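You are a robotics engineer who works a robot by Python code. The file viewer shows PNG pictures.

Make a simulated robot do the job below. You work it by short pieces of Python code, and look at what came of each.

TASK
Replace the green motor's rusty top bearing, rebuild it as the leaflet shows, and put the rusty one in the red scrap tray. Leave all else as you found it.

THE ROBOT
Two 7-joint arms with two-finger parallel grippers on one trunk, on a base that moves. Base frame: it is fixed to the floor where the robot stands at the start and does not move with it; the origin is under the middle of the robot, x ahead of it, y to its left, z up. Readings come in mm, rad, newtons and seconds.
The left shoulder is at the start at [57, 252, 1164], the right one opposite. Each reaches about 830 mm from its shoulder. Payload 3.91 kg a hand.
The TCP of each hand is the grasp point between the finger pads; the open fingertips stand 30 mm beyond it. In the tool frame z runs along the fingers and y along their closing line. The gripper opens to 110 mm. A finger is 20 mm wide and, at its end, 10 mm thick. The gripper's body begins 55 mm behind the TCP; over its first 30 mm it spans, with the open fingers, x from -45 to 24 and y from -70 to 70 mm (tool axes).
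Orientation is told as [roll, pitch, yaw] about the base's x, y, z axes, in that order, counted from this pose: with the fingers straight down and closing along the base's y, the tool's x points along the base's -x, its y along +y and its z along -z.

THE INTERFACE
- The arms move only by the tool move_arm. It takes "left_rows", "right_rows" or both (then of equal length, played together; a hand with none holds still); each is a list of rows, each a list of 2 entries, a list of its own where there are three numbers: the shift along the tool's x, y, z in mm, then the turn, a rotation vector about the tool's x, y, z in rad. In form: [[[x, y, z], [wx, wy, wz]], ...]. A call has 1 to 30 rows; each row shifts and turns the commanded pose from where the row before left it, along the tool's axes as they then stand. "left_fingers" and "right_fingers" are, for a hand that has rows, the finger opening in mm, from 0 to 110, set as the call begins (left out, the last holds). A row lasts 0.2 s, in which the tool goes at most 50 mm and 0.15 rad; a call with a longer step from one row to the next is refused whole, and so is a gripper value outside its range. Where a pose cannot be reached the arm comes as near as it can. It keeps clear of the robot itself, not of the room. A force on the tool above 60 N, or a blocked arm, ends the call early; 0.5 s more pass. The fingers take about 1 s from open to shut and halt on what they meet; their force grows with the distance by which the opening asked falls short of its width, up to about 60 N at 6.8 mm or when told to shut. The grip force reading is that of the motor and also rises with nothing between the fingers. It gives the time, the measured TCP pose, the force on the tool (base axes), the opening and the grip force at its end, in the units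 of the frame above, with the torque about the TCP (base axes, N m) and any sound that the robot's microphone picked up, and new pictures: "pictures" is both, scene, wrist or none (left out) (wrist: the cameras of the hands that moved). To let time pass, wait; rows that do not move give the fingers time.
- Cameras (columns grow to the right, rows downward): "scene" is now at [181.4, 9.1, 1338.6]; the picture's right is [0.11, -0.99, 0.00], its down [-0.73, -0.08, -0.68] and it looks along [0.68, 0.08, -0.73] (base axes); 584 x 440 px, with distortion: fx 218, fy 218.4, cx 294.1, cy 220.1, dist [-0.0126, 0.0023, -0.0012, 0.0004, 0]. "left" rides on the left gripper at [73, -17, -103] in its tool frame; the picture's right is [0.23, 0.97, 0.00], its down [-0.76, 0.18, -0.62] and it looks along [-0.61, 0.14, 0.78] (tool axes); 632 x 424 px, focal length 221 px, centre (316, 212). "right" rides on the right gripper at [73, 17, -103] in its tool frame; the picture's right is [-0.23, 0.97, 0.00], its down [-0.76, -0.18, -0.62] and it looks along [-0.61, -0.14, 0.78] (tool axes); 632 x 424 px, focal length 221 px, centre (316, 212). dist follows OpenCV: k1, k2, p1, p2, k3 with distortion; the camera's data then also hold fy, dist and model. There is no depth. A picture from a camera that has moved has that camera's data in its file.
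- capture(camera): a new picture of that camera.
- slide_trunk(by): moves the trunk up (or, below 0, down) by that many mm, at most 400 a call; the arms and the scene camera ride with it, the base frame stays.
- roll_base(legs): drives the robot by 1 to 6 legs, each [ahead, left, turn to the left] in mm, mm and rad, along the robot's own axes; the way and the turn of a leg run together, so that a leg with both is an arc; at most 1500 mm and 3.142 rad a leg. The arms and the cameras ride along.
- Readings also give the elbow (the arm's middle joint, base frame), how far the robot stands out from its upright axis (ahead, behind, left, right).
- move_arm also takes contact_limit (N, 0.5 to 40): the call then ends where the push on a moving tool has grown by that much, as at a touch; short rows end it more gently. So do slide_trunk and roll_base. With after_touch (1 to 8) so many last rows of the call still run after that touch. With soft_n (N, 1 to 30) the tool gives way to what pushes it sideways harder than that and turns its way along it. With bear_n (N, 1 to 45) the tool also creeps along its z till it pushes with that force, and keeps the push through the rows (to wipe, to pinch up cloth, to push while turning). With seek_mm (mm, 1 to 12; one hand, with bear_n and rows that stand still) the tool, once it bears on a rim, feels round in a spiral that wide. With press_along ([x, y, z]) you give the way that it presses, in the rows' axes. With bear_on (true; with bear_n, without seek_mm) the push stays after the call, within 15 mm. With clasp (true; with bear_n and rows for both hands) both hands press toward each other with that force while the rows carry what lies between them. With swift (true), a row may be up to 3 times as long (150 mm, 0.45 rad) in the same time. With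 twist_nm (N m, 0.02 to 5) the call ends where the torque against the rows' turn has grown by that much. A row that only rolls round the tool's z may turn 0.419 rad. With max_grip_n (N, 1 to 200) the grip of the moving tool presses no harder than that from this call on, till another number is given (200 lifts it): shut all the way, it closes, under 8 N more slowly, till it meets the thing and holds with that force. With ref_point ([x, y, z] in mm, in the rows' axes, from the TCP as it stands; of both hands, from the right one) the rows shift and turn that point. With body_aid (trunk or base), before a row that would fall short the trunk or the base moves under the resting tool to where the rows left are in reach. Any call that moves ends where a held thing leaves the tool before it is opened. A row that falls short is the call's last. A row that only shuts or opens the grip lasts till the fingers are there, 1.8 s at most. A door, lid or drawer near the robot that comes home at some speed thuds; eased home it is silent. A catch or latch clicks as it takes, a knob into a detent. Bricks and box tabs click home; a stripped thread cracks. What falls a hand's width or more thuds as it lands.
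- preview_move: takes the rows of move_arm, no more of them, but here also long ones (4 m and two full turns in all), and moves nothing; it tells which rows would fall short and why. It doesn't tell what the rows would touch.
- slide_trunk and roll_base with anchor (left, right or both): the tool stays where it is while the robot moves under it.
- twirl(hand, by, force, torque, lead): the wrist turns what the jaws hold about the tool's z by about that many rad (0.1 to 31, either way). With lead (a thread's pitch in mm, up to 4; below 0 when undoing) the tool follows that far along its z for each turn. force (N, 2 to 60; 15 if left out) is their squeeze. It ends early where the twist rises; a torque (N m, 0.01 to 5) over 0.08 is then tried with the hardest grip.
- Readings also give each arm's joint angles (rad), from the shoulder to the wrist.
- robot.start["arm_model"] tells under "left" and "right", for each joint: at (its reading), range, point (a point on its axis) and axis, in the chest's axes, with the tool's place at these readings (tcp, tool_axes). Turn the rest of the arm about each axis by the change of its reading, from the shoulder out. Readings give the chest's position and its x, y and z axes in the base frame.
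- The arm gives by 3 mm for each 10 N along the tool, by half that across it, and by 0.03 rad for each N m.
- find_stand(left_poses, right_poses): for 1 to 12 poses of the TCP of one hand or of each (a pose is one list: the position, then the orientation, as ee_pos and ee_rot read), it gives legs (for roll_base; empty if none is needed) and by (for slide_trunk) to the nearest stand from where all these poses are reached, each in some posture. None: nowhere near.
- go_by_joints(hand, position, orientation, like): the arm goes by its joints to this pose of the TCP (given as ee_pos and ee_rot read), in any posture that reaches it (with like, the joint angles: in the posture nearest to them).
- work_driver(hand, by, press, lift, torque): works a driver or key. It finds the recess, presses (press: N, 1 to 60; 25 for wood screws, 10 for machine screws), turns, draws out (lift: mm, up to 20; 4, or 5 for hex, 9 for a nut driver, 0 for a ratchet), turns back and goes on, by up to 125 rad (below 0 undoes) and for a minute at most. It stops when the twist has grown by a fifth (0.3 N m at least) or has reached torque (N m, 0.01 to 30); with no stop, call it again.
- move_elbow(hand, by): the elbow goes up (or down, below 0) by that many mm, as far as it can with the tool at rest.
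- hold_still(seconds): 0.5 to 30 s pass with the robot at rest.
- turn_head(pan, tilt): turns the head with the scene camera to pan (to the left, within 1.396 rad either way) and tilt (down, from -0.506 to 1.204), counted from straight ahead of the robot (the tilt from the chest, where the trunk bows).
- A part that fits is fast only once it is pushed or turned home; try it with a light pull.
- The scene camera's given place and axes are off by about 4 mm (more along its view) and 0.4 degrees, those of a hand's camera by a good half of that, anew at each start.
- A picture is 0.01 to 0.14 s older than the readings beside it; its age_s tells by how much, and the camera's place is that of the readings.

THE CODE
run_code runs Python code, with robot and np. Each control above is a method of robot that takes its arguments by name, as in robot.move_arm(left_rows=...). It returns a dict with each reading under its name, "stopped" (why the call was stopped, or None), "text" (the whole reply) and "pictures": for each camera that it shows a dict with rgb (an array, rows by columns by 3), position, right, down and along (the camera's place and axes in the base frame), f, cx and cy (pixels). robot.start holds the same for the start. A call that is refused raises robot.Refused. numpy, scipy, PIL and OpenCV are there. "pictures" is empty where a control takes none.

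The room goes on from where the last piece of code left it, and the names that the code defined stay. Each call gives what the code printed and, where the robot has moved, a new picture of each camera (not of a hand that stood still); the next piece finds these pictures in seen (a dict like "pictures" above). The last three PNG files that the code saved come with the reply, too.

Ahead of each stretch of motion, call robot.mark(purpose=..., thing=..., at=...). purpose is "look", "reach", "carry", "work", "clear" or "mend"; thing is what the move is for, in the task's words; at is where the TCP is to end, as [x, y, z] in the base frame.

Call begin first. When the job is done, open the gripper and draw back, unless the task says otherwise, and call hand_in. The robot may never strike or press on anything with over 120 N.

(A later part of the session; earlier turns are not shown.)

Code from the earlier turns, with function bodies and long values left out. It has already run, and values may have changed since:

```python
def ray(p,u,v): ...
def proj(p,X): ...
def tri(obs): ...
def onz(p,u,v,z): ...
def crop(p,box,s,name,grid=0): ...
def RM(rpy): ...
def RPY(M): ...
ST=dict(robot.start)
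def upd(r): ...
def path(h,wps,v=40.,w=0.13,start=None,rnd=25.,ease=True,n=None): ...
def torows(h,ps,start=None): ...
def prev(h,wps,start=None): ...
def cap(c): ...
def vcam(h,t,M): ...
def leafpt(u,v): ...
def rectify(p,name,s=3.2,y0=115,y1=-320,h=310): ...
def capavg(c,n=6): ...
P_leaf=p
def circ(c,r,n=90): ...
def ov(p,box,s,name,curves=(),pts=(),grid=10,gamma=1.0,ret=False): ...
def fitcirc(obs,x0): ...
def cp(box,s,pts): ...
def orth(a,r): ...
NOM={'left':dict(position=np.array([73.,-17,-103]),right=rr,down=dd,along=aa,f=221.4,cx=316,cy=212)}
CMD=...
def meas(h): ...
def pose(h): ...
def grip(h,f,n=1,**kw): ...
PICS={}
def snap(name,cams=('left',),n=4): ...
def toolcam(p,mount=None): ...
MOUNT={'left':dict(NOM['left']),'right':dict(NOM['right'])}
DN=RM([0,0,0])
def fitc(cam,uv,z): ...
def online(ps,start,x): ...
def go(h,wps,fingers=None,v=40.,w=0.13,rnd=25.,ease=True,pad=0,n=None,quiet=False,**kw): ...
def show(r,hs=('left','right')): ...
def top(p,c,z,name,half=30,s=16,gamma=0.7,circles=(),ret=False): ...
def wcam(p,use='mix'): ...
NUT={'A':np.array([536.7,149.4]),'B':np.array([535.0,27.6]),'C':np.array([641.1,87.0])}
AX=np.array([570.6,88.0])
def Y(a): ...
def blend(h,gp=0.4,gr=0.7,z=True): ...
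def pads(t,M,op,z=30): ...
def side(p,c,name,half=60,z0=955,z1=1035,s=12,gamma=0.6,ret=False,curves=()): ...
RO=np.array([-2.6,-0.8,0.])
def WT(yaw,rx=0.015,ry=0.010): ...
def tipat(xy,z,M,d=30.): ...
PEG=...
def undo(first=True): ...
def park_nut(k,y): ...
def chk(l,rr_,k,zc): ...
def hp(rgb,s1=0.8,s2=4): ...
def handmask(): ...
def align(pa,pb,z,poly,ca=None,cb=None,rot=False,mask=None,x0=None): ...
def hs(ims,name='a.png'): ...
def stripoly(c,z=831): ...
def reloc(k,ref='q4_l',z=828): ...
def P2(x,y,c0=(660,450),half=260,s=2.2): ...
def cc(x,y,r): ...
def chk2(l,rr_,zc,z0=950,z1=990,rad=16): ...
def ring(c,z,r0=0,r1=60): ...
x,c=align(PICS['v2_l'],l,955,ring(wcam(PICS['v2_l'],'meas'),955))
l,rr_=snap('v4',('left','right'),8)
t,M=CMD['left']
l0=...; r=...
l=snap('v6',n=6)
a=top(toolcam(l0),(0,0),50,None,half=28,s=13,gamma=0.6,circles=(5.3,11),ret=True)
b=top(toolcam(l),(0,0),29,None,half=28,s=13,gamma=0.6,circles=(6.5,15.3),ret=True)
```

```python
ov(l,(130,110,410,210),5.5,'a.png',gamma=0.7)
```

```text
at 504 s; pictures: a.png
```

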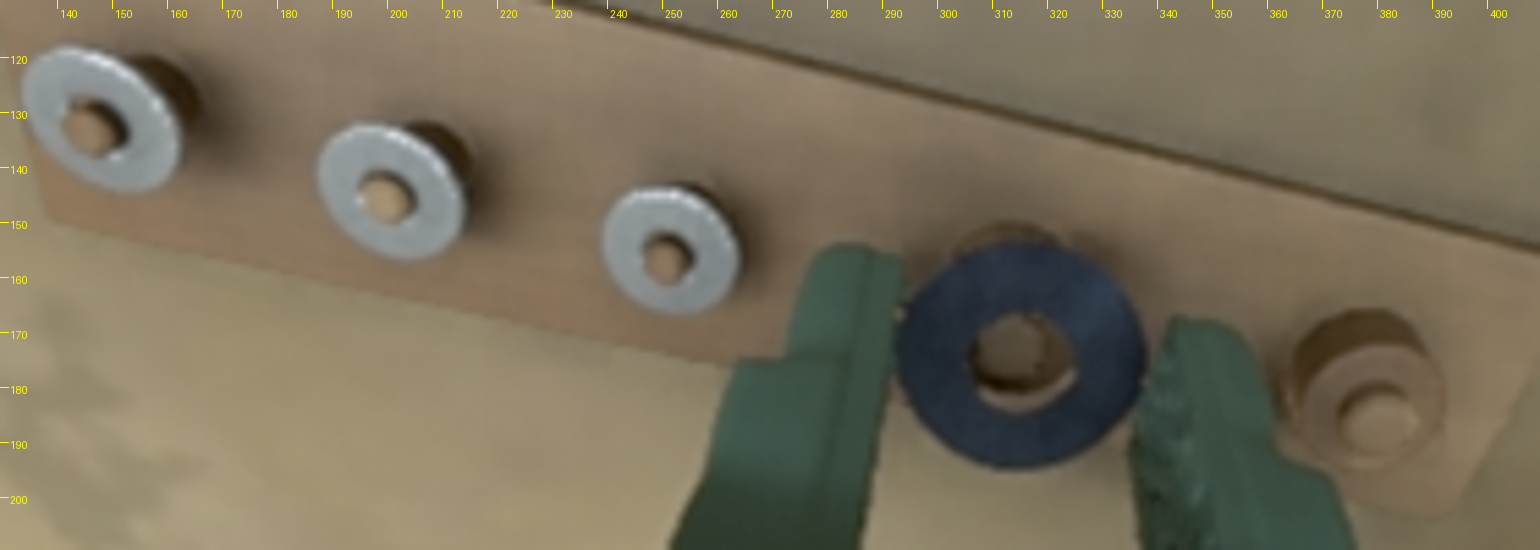

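```python
cm=wcam(l,'meas');t=l['meas'][0]
for dz in (33,34,35,36):
    print(dz,[(onz(cm,*uv,t[2]-dz)-t)[:2].round(2).tolist() for uv in [(145.5,133.3),(199.3,145.8),(250.7,156.7),(313.2,172),(380.5,186.3)]])
print(l['meas'][1]@[-0.5,0.1,29])
```

```text
33 [[-1.46, -107.26], [-0.88, -75.85], [-1.03, -43.75], [0.29, -1.56], [0.16, 47.72]]
34 [[-0.94, -107.93], [-0.36, -76.29], [-0.51, -43.96], [0.83, -1.45], [0.69, 48.19]]
35 [[-0.42, -108.61], [0.17, -76.73], [0.02, -44.16], [1.36, -1.35], [1.22, 48.66]]
36 [[0.1, -109.29], [0.69, -77.18], [0.54, -44.37], [1.89, -1.24], [1.75, 49.13]]
[  0.6163  -0.0715 -28.9978]
at 504 s; pictures: none, as the robot has not moved
```

```python
t=CMD['left'][0].copy()
r=go('left',[(t+[0.2,-0.8,-2.5],None),(t+[0.2,-0.8,-12],None)],v=1.1,ease=False,rnd=0,contact_limit=2.0)
l=snap('v7',n=6)
x,c=align(PICS['v6_l'],l,831,stripoly(wcam(PICS['v6_l'],'meas')));print('moved',l['meas'][0]+x-PICS['v6_l']['meas'][0])
ov(l,(230,135,410,210),8,'a.png',gamma=0.7)
```

```text
left pos [693.4 330.  866.6] cmd [694.7 331.4 866.6] rot [-0.006 -0.004  0.004] F [0.0, 0.7, -0.1] M [0.04, 0.0, 0.04] open 30.3 grip 9.1 q [ 1.72  0.97 -1.5   1.68  1.4  -1.43  0.72]
   t 506.4 stopped stopped in row 11 (left hand): the force on the tool changed by as much as was asked; the commanded pose now lies on the row's line, as far along as the tool got {}
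moved [ 1.5371 -1.2278 -9.9395]
at 506 s; pictures: scene, left, a.png
```

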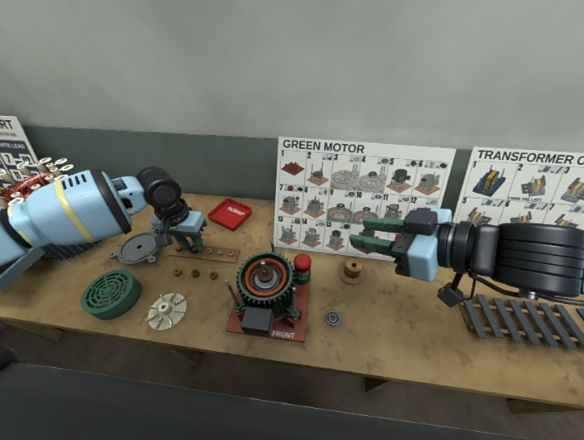

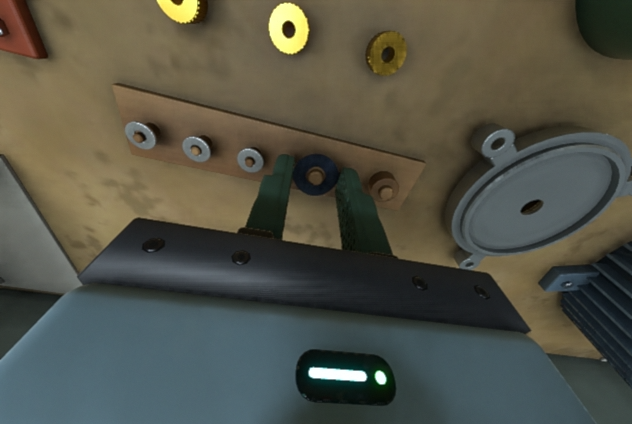

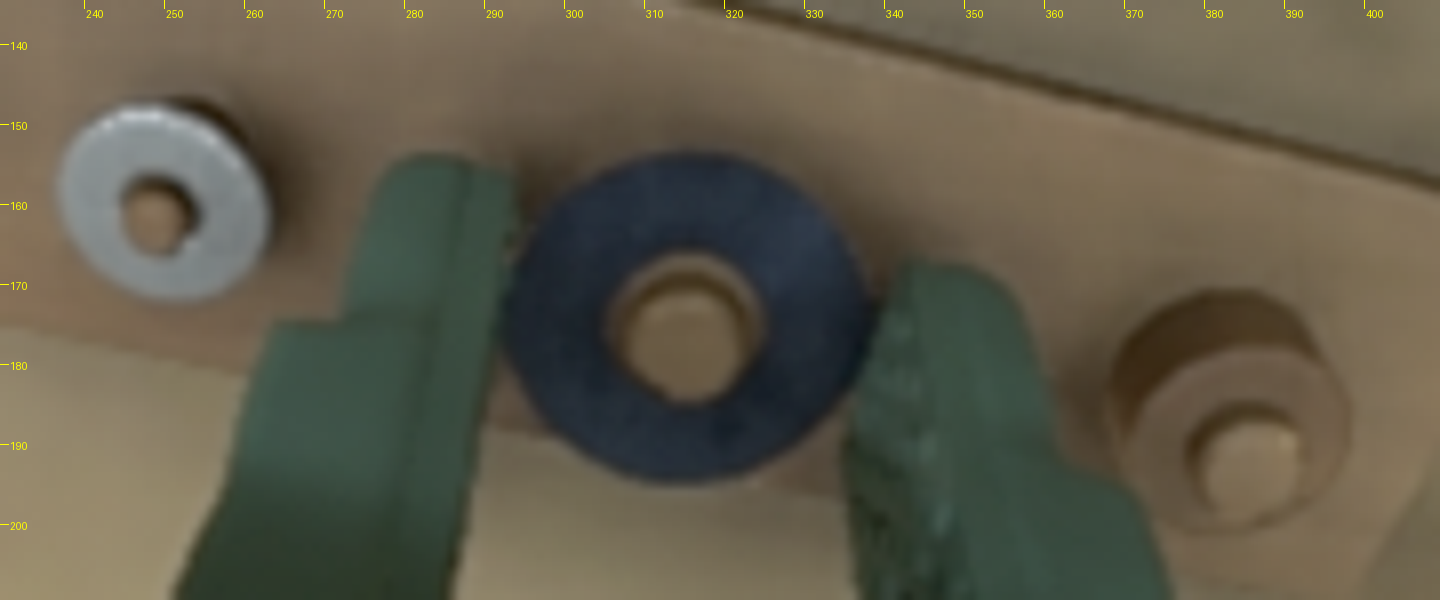

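```python
WW_OFF=(CMD['left'][0].copy(),CMD['left'][1].copy())
robot.mark(purpose='clear',thing="wave washer",at=[694.7,331,895])
r=grip('left',40)
t=CMD['left'][0].copy()
r=go('left',[(t+[0,0,25],None)],v=12,ease=False,quiet=True)
l=snap('v8',n=4)
CMD['left']=(CMD['left'][0]+[-0.5,-0.5,0],RM([-0.004,-0.003,0.003]))
robot.mark(purpose='reach',thing="rusty top bearing",at=[570.6,88,987.5])
M=Y(0.6)
r=go('left',[((688,325,975),None),((620,205,1068),M),((*AX,1065),M),((*AX,1030),M),((*AX,1001),M)],v=42,rnd=22)
l,rr_=snap('k0',('left','right'),6)
a=top(toolcam(l),(0,0),35,None,half=20,s=17,gamma=0.5,circles=(16,),ret=True)
t,M=CMD['left']
b=side(rr_,AX+RO[:2]+[0.3,0],None,half=28,z0=950,z1=990,s=17,gamma=0.5,ret=True,curves=pads(t+RO,M,ST['left_opening'])+[circ((*(AX+RO[:2]+[0.3,0]),966),16,50)])
hs([b,a])
```

```text
left pos [693.4 330.1 866.6] cmd [694.7 331.4 866.6] rot [-0.006 -0.004  0.004] F [1.2, 0.3, -1.1] M [-0.03, 0.01, 0.02] open 40.3 grip 0.1 q [ 1.72  0.97 -1.5   1.68  1.4  -1.43  0.72]
   t 507.0 stopped None {'left_mean force': [0.23, -0.09, -0.35], 'right_mean force': [0.21, 0.19, -0.38]}
left pos [ 568.4   89.4 1000.3] cmd [ 570.6   88.  1001. ] rot [0.008 0.007 0.596] F [0.1, 0.7, 1.0] M [-0.03, -0.01, 0.0] open 40.3 grip 0.1 q [ 1.97  0.52 -1.44  2.1   1.62 -1.68  2.17]
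   t 511.0 stopped None {}
at 511 s; pictures: scene, left, a.png
```

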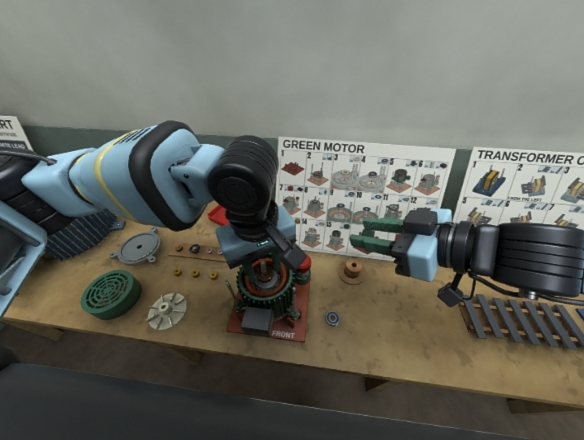

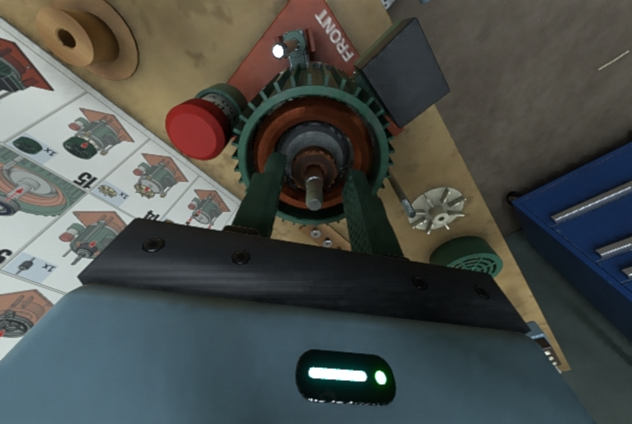

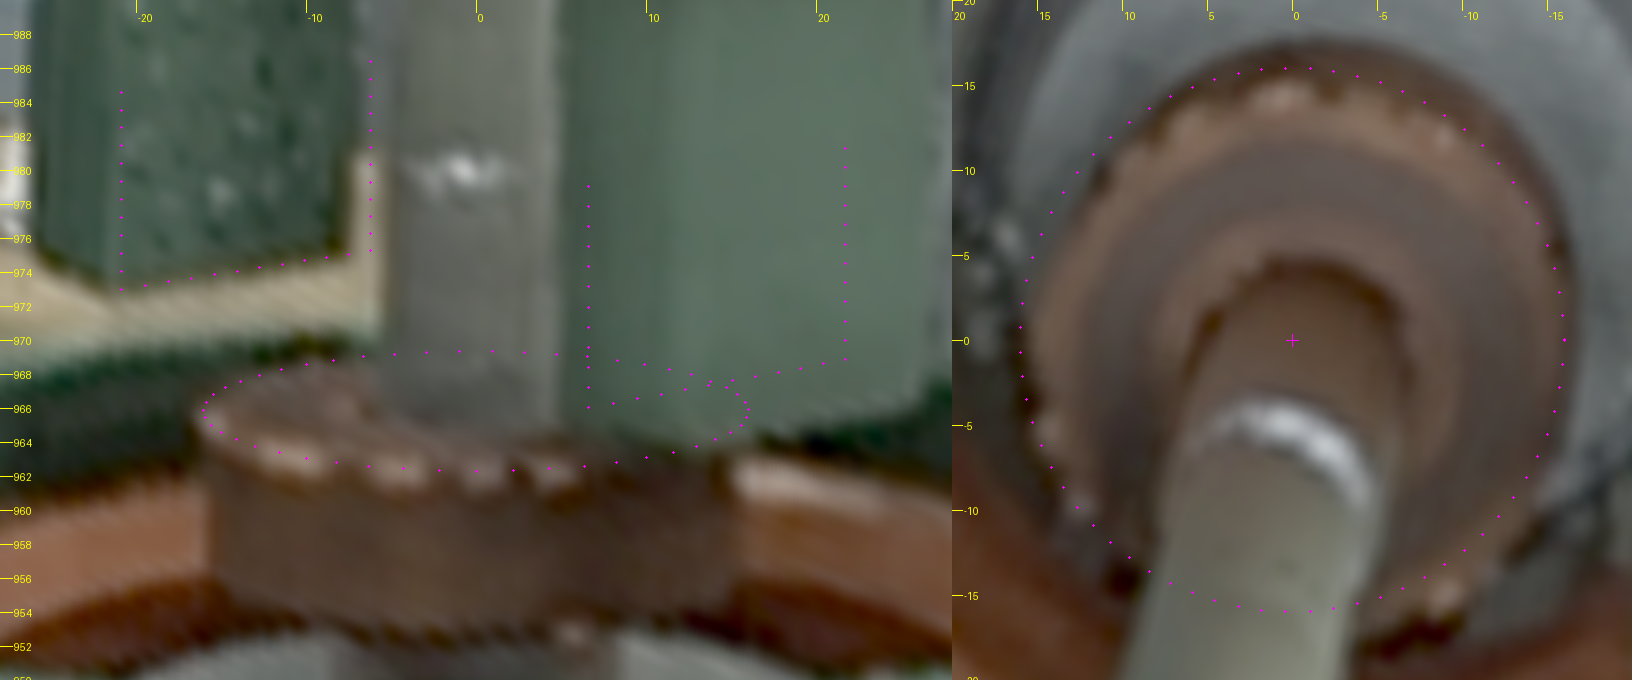

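```python
t,M=CMD['left'];d=M@[-1.2,-0.3,0]
CMD['left']=(t-d,RM([0.005,0.005,0.597]))
r=go('left',[((*AX,987.7),Y(0.6))],v=4,contact_limit=4)
r=grip('left',0,max_grip_n=35)
l=snap('k1',n=4)
BR_ON=(CMD['left'][0].copy(),CMD['left'][1].copy())
robot.mark(purpose='work',thing="rusty top bearing",at=[570.6,88,1045])
r=go('left',[((*AX,999),None)],v=2,ease=False,contact_limit=25)
l,rr_=snap('k2',('left','right'),6)
a=top(toolcam(l),(0,0),21.7,None,half=20,s=22,gamma=0.5,circles=(16,),ret=True)
b=side(rr_,AX+RO[:2]+[0.3,0],None,half=28,z0=945,z1=1010,s=13.5,gamma=0.5,ret=True)
hs([b,a])
```

```text
left pos [571.5  87.9 988.3] cmd [570.6  88.  987.7] rot [ 0.003 -0.001  0.594] F [-0.1, 0.0, 0.2] M [-0.01, -0.05, 0.02] open 40.3 grip 0.0 q [ 1.95  0.53 -1.46  2.1   1.58 -1.67  2.16]
   t 512.3 stopped None {}
left pos [571.6  88.  988.3] cmd [570.6  88.  987.7] rot [ 0.005 -0.003  0.605] F [-0.3, 0.4, -0.2] M [0.01, -0.03, 0.0] open 30.7 grip 35.2 q [ 1.95  0.53 -1.46  2.1   1.58 -1.67  2.17]
   t 513.2 stopped None {'left_mean force': [0.18, -0.04, -0.16], 'right_mean force': [-0.14, 0.11, -0.09]}
left pos [572.   89.  999.7] cmd [570.6  88.  999. ] rot [ 0.005 -0.001  0.605] F [-1.0, 0.3, -1.0] M [0.03, 0.03, 0.0] open 30.7 grip 35.0 q [ 1.97  0.52 -1.44  2.09  1.6  -1.69  2.17]
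   t 514.7 stopped None {}
at 515 s; pictures: scene, left, a.png
```

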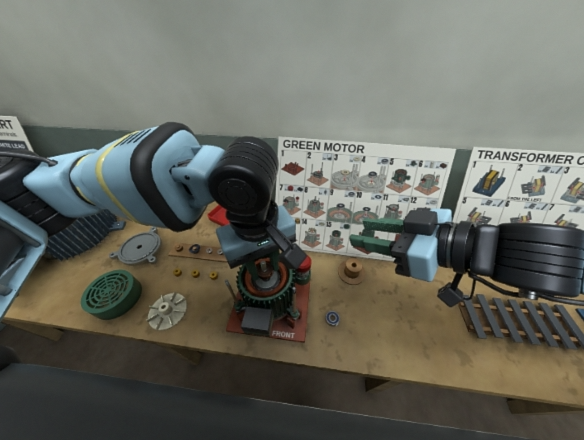

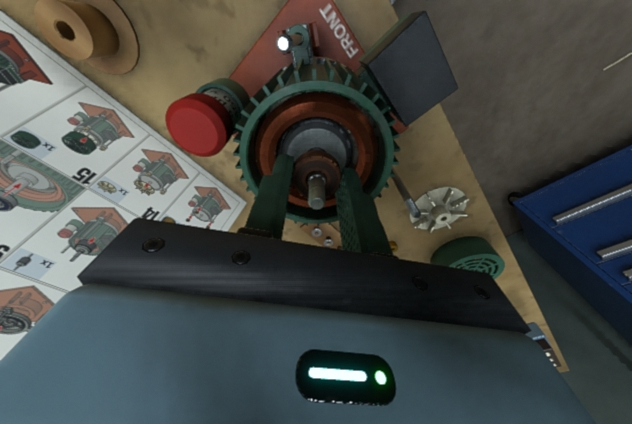

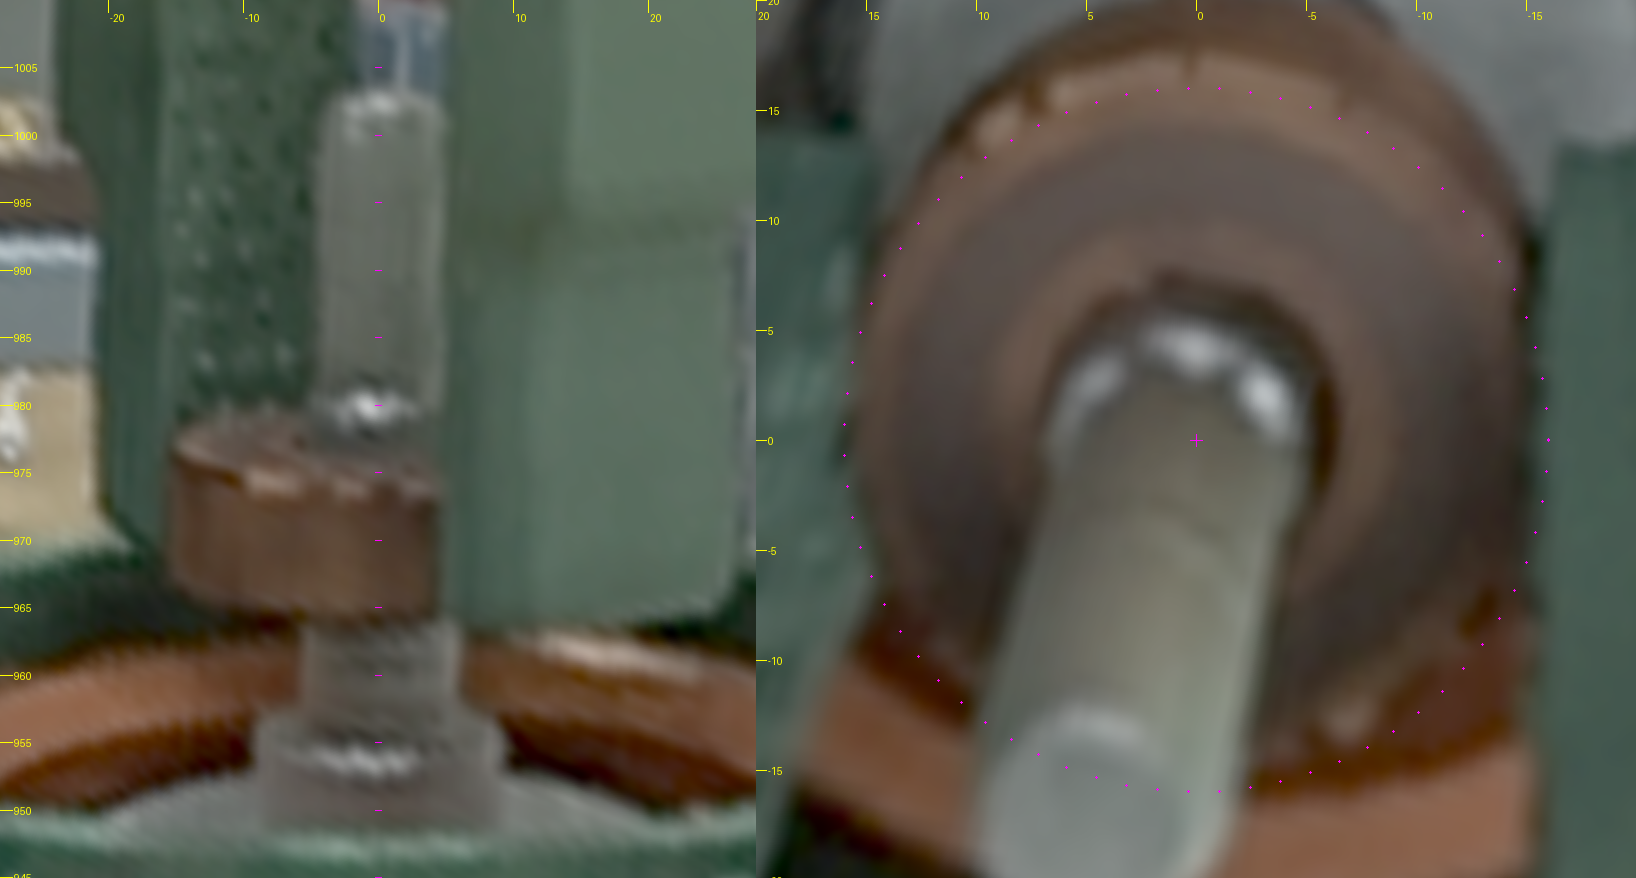

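```python
a=top(wcam(PICS['b1_l']),(835,272),840,None,half=90,s=4,ret=True)
b=top(wcam(PICS['wa1_l'],'meas'),(835,272),840,None,half=90,s=4,ret=True)
c=top(PICS['s4_s'],(835,272),840,None,half=90,s=4,ret=True)
hs([a,b,c])
r=prev('left',[((*AX,1065),Y(0.6)),((800,260,1000),Y(-0.4)),((828,270,856),Y(-0.4))])
```

```text
every row is in reach
at 515 s; pictures: scene
```

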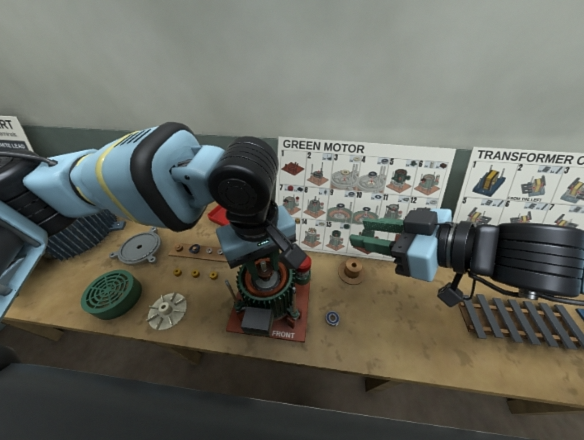

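View /workdir/runs/start0/a.png

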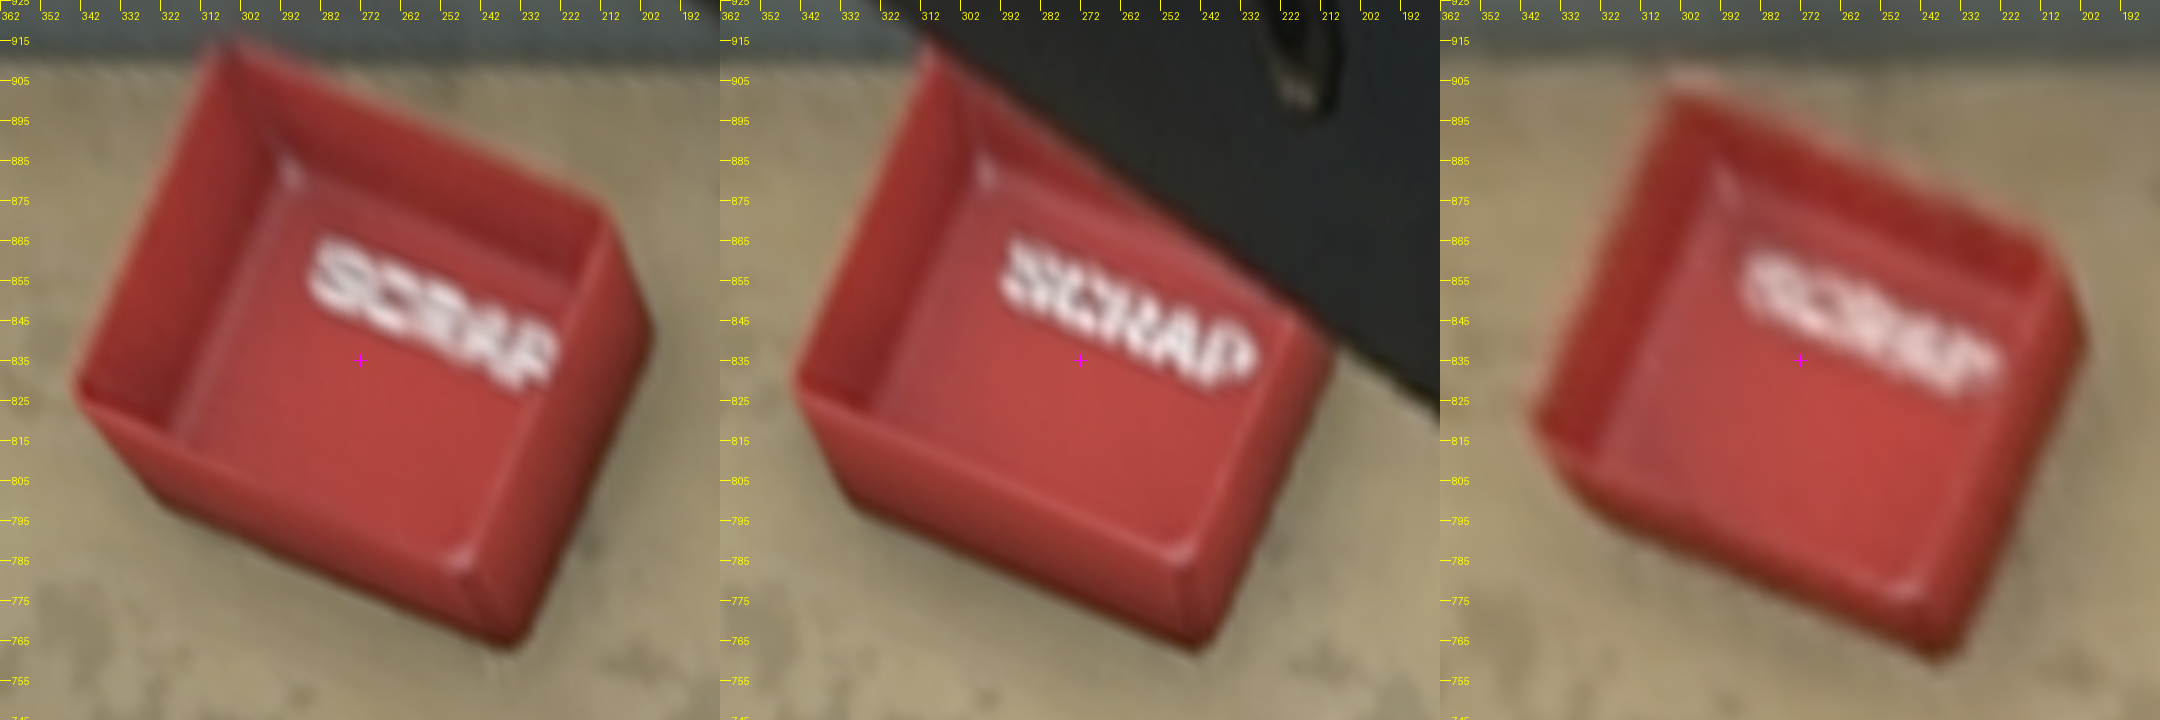

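```python
robot.mark(purpose='carry',thing="rusty top bearing",at=[836,274,854])
pv=robot.preview_move(left_rows=torows('left',[(np.array([*AX,1065.]),Y(0.6)),(np.array([836,274,930.]),DN),(np.array([836,274,850.]),DN)]));print(pv['text'])
r=go('left',[((*AX,1042),None)],v=4,ease=False,contact_limit=12)
if not r['stopped'] and 'every row is in reach' in pv['text']:
    r=go('left',[((*AX,1068),None),((700,215,1050),Y(0.2)),((836,274,935),DN),((836,274,868),DN)],v=40,rnd=22)
    l=snap('k3')
    ov(l,(220,90,420,250),6,'a.png',gamma=0.8)
```

```text
every row is in reach
left pos [ 572.5   89.  1042.6] cmd [ 570.6   88.  1042. ] rot [ 0.005 -0.001  0.605] F [0.3, 0.3, -1.0] M [-0.02, 0.01, -0.03] open 30.7 grip 34.9 q [ 2.05  0.52 -1.39  2.07  1.71 -1.73  2.18]
   t 517.3 stopped None {}
left pos [837.2 276.2 867.8] cmd [836. 274. 868.] rot [-0.001 -0.003  0.008] F [0.0, -0.3, -0.7] M [-0.04, 0.0, 0.0] open 30.7 grip 35.5 q [ 1.78  0.45 -1.45  0.86  1.41 -1.46  0.41]
   t 520.6 stopped None {}
at 521 s; pictures: scene, left, a.png
```

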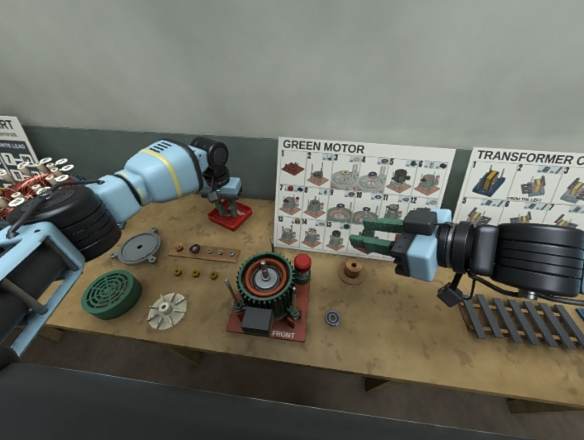

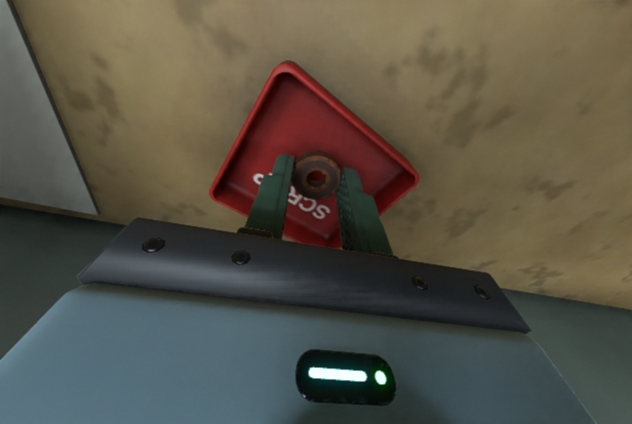

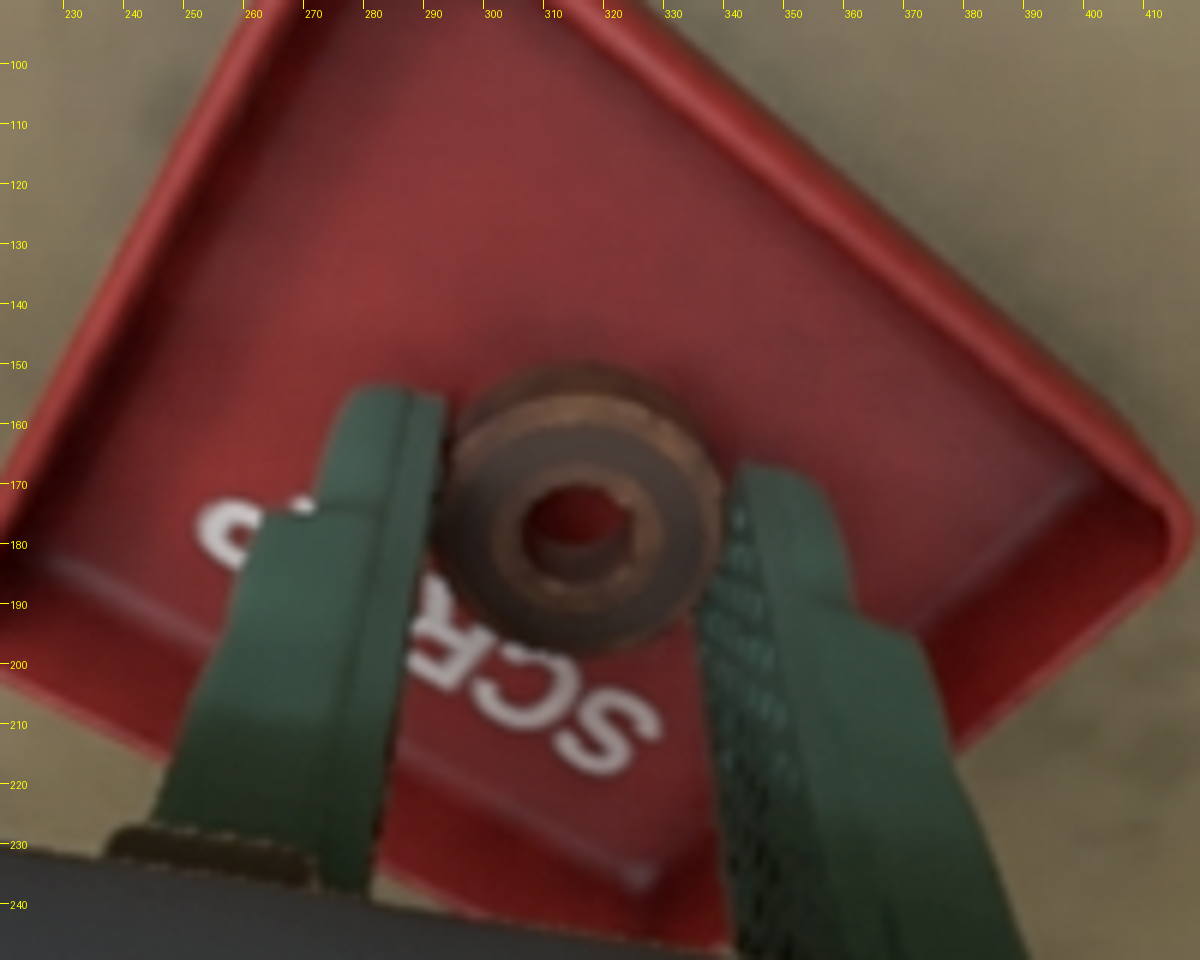

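```python
r=go('left',[((836,274,848),DN)],v=2.5,ease=False,contact_limit=2.5)
robot.mark(purpose='clear',thing="rusty top bearing",at=[836,274,900])
r=grip('left',41)
t=CMD['left'][0].copy()
r=go('left',[(t+[0,0,30],None)],v=14,ease=False,quiet=True)
robot.mark(purpose='reach',thing="wave washer",at=[694.5,331,885])
CMD['left']=(CMD['left'][0]+[1.0,1.0,0],RM([-0.001,-0.002,0.005]))
r=go('left',[((830,277,915),None),((700,329,915),DN),((694.5,331,885),DN)],v=36,rnd=22)
l=snap('k4')
# right camera mount from its pad corners
ov(PICS['s4_r'],(255,140,385,215),10,'a.png',gamma=0.7)
ov(P_leaf,(205,125,445,215),6,'b.png',gamma=0.7)
print('new bearing',tri([(wcam(PICS['w1_l']),269.5,32),(wcam(PICS['b1_l']),262.3,144.7),(wcam(PICS['a10_l']),141,79)]))
```

```text
left pos [836.4 275.3 854.3] cmd [836.  274.  854.3] rot [ 0.    -0.003  0.008] F [-0.2, -0.5, 0.5] M [0.02, 0.01, -0.03] open 30.7 grip 35.6 q [ 1.76  0.44 -1.45  0.84  1.4  -1.44  0.41]
   t 522.6 stopped stopped in row 7 (left hand): the force on the tool changed by as much as was asked; the commanded pose now lies on the row's line, as far along as the tool got {}
left pos [836.4 275.3 854.3] cmd [836.  274.  854.3] rot [-0.002 -0.003 -0.003] F [-0.2, 0.2, -0.1] M [0.01, 0.02, 0.04] open 40.7 grip 0.0 q [ 1.76  0.44 -1.45  0.84  1.4  -1.44  0.4 ]
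   t 523.1 stopped None {'left_mean force': [0.17, -0.48, 0.27], 'right_mean force': [0.32, 0.21, 0.13]}
left pos [695.1 332.2 884.4] cmd [694.5 331.  885. ] rot [ 0.     0.001 -0.002] F [-1.1, -0.4, -0.6] M [-0.01, -0.02, -0.01] open 40.7 grip 0.2 q [ 1.7   0.96 -1.42  1.68  1.4  -1.5   0.71]
   t 526.3 stopped None {}
new bearing (array([550.8683, -58.2014, 828.4219]), [[0.5, 0.1], [-0.4, 0.4], [0.7, 0.3]])
at 526 s; pictures: scene, left, a.png, b.png
```

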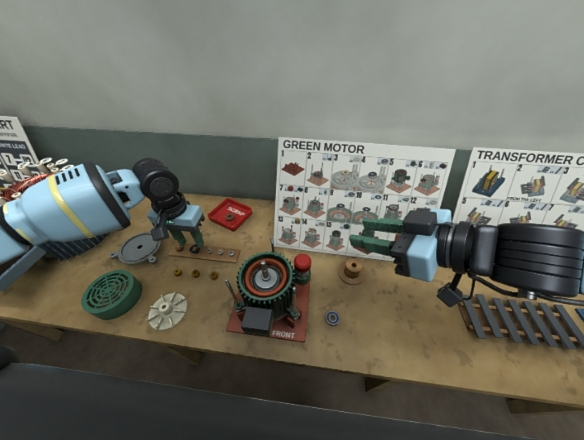

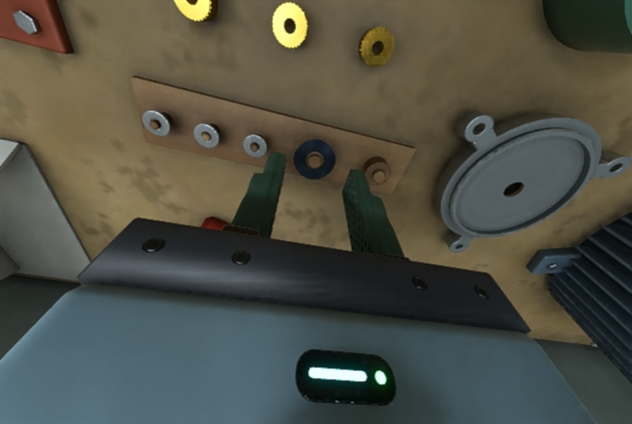

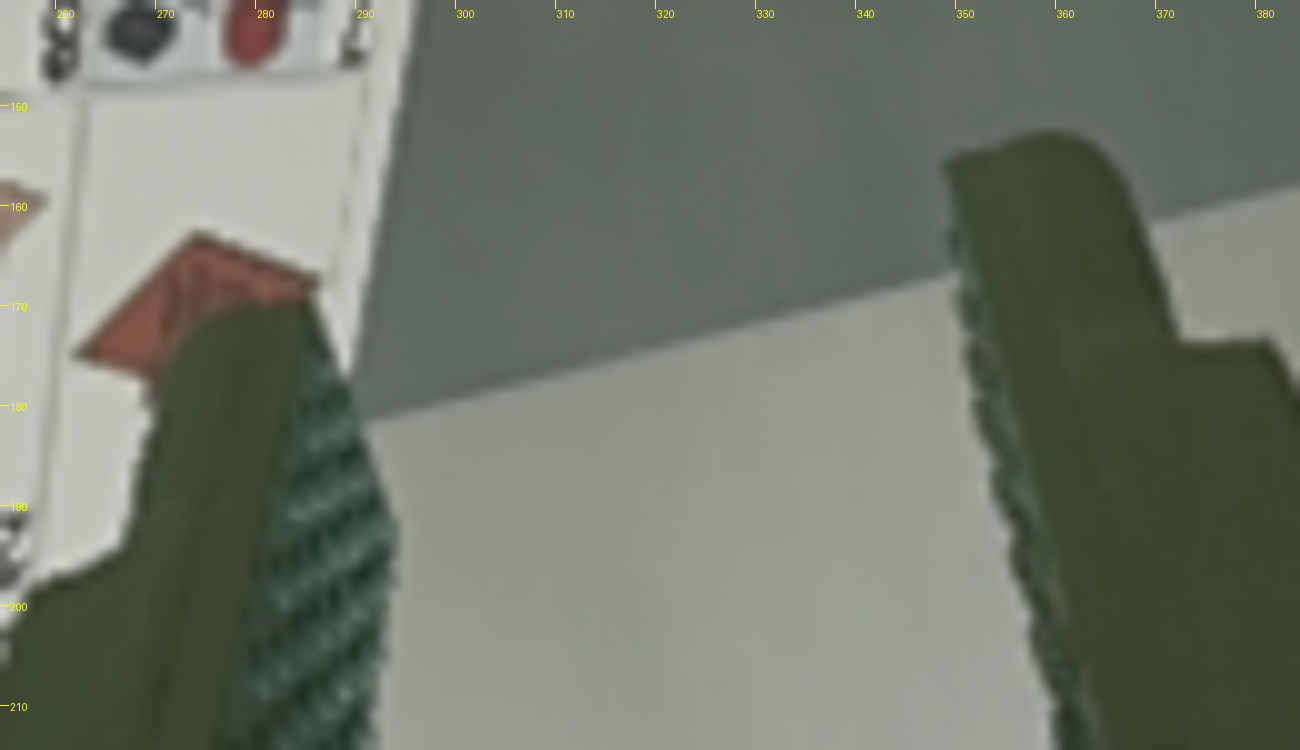

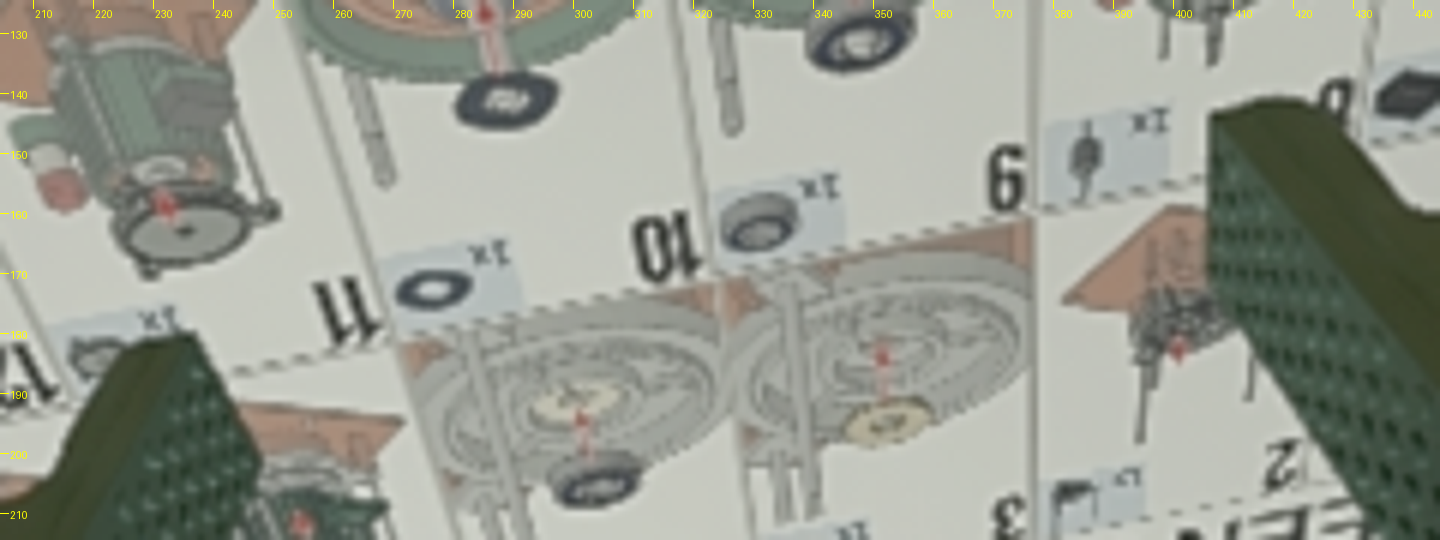

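```python
for u,v in [(285,169.3),(294.2,192.3),(348.8,155.5),(236.3,179.7),(248,201.5),(406,143.7),(405.8,171)]: print(onz(NOM['right'],u,v,30))
print('capacitor',onz(wcam(PICS['c10_l']),228,85,968),onz(wcam(PICS['w1_l']),220,178,968),tri([(wcam(PICS['c10_l']),228,85),(wcam(PICS['w1_l']),220,178)]))
OBS_POSE=(CMD['right'][0].copy(),CMD['right'][1].copy());print(OBS_POSE[0],ST['right_joint angles'],ST['right_elbow'])
NB=np.array([550.5,-57.7])
for yw in (1.15,0.9):
    pv=robot.preview_move(right_rows=torows('right',[(np.array([560,-100,1000.]),RM([0,-0.2,yw])),(np.array([*NB,900.]),Y(yw)),(np.array([*NB,852.]),Y(yw)),(np.array([*NB,1060.]),Y(yw)),(np.array([*AX,1060.]),Y(yw)),(np.array([*AX,987.]),Y(yw))]));print(yw,pv['text'])
```

```text
[  9.746  -18.9685  30.    ]
[ -9.2149 -18.256   30.    ]
[ 9.8069 23.7576 30.    ]
[  9.7934 -54.0991  30.    ]
[ -9.2507 -53.9135  30.    ]
[ 9.4841 59.1752 30.    ]
[-9.8458 59.4137 30.    ]
capacitor [605.0516  21.2739 968.    ] [603.0012  12.167  968.    ] (array([608.8664,  16.9274, 956.795 ]), [[-1.3, 1.7], [2.0, 0.0]])
[ 621.2 -101.5 1047.2] [2.192, 1.061, -1.894, 2.384, -2.354, 0.417, -2.302] [424.6, -530.6, 1186.4]
1.15 every row is in reach
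0.9 every row is in reach
at 526 s; pictures: scene
```

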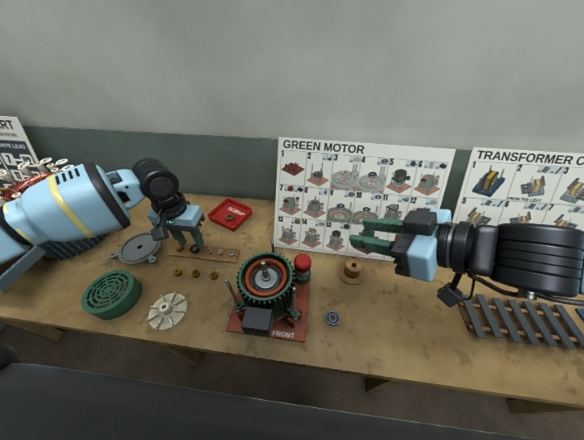

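```python
MOUNT['right']['position']=np.array([72.5,14.45,-102.4])
robot.mark(purpose='reach',thing="new bearing",at=[550.5,-57.7,852])
M=Y(1.25)
r=go('right',[((556,-92,1005),RM([0,-0.1,1.22])),((550.5,-62,935),M),((*NB,870),M)],v=36,rnd=20,fingers=44)
rr_=snap('n0',('right',),6)
a=top(toolcam(rr_),(0,0),40,None,half=28,s=17,gamma=0.6,circles=(6,16),ret=True);a.save('a.png')
```

```text
right pos [550.1 -57.9 870.3] cmd [550.5 -57.7 870. ] rot [-0.001  0.     1.25 ] F [0.4, 0.0, -0.1] M [0.02, -0.02, -0.03] open 44.2 grip 0.0 q [ 2.28  0.25 -2.19  2.06 -1.57  0.97 -2.67]
   t 529.5 stopped None {}
at 530 s; pictures: scene, right, a.png
```

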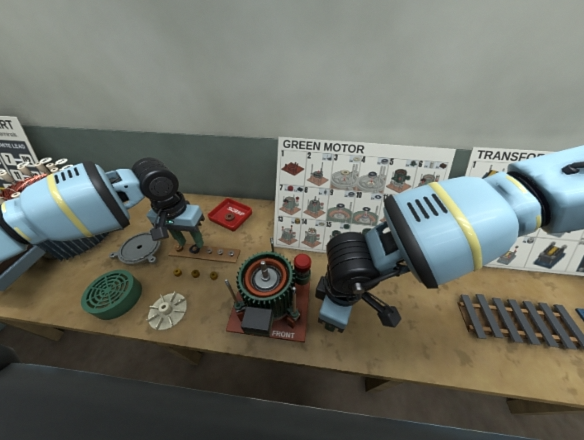

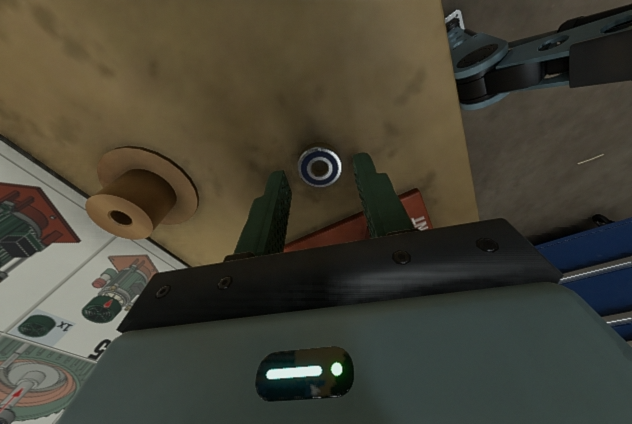

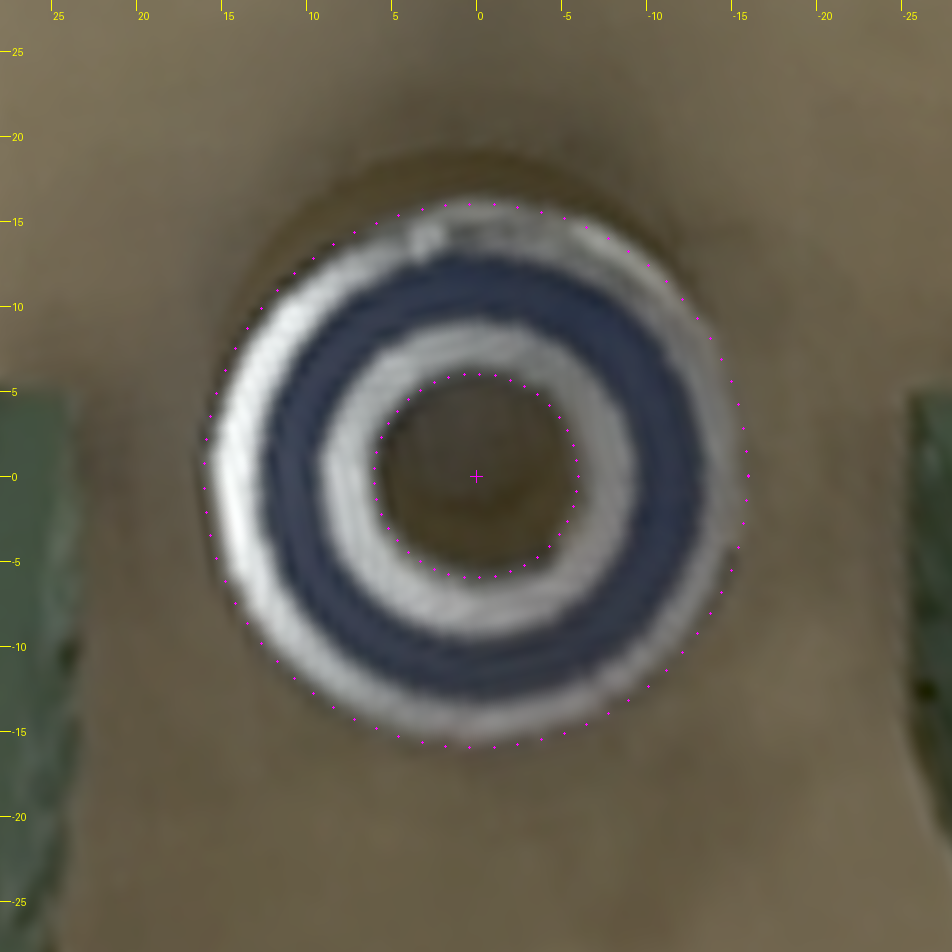

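```python
r=go('right',[((550.6,-57.8,852.3),M)],v=6,contact_limit=3)
r=grip('right',0,max_grip_n=35)
snap('n1',('right',),4)
robot.mark(purpose='carry',thing="new bearing",at=[570.6,88,988])
M=Y(1.0)
r=go('right',[((550.6,-59,900),None),((550.6,-62,1010),None),((556,-30,1075),None),((*AX,1080),M)],v=36,rnd=22)
rr_=snap('n2',('right',),6)
c=wcam(rr_)
a=ov(c,(230,40,410,230),6,None,gamma=0.7,ret=True,pts=[(*AX,1004)]+[(*NUT[k],987.3) for k in 'ABC'],curves=[circ((*AX,961),52)]);a.save('a.png')
top(toolcam(rr_),(0,0),22.3,'b.png',half=22,s=17,gamma=0.6,circles=(6,16))
```

```text
right pos [553.5 -57.5 852.6] cmd [550.6 -57.8 852.3] rot [-0.001  0.     1.25 ] F [0.2, 0.9, -0.2] M [-0.02, -0.02, -0.01] open 44.2 grip 0.1 q [ 2.24  0.24 -2.21  2.04 -1.61  0.95 -2.66]
   t 530.8 stopped None {}
right pos [553.6 -57.6 852.6] cmd [550.6 -57.8 852.3] rot [-0.001  0.     1.25 ] F [0.4, 0.1, 0.2] M [-0.01, 0.0, 0.0] open 30.2 grip 35.0 q [ 2.24  0.24 -2.21  2.04 -1.61  0.95 -2.66]
   t 532.0 stopped None {'left_mean force': [0.41, -0.1, -0.22], 'right_mean force': [0.21, 0.07, 0.05]}
right pos [ 571.2   86.6 1080.9] cmd [ 570.6   88.  1080. ] rot [-0.002  0.003  0.995] F [0.3, -0.9, -0.9] M [-0.01, 0.0, 0.0] open 30.2 grip 35.3 q [ 2.53 -0.03 -1.8   1.6  -1.03  1.35 -2.63]
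   t 534.9 stopped None {}
at 535 s; pictures: scene, right, a.png, b.png
```

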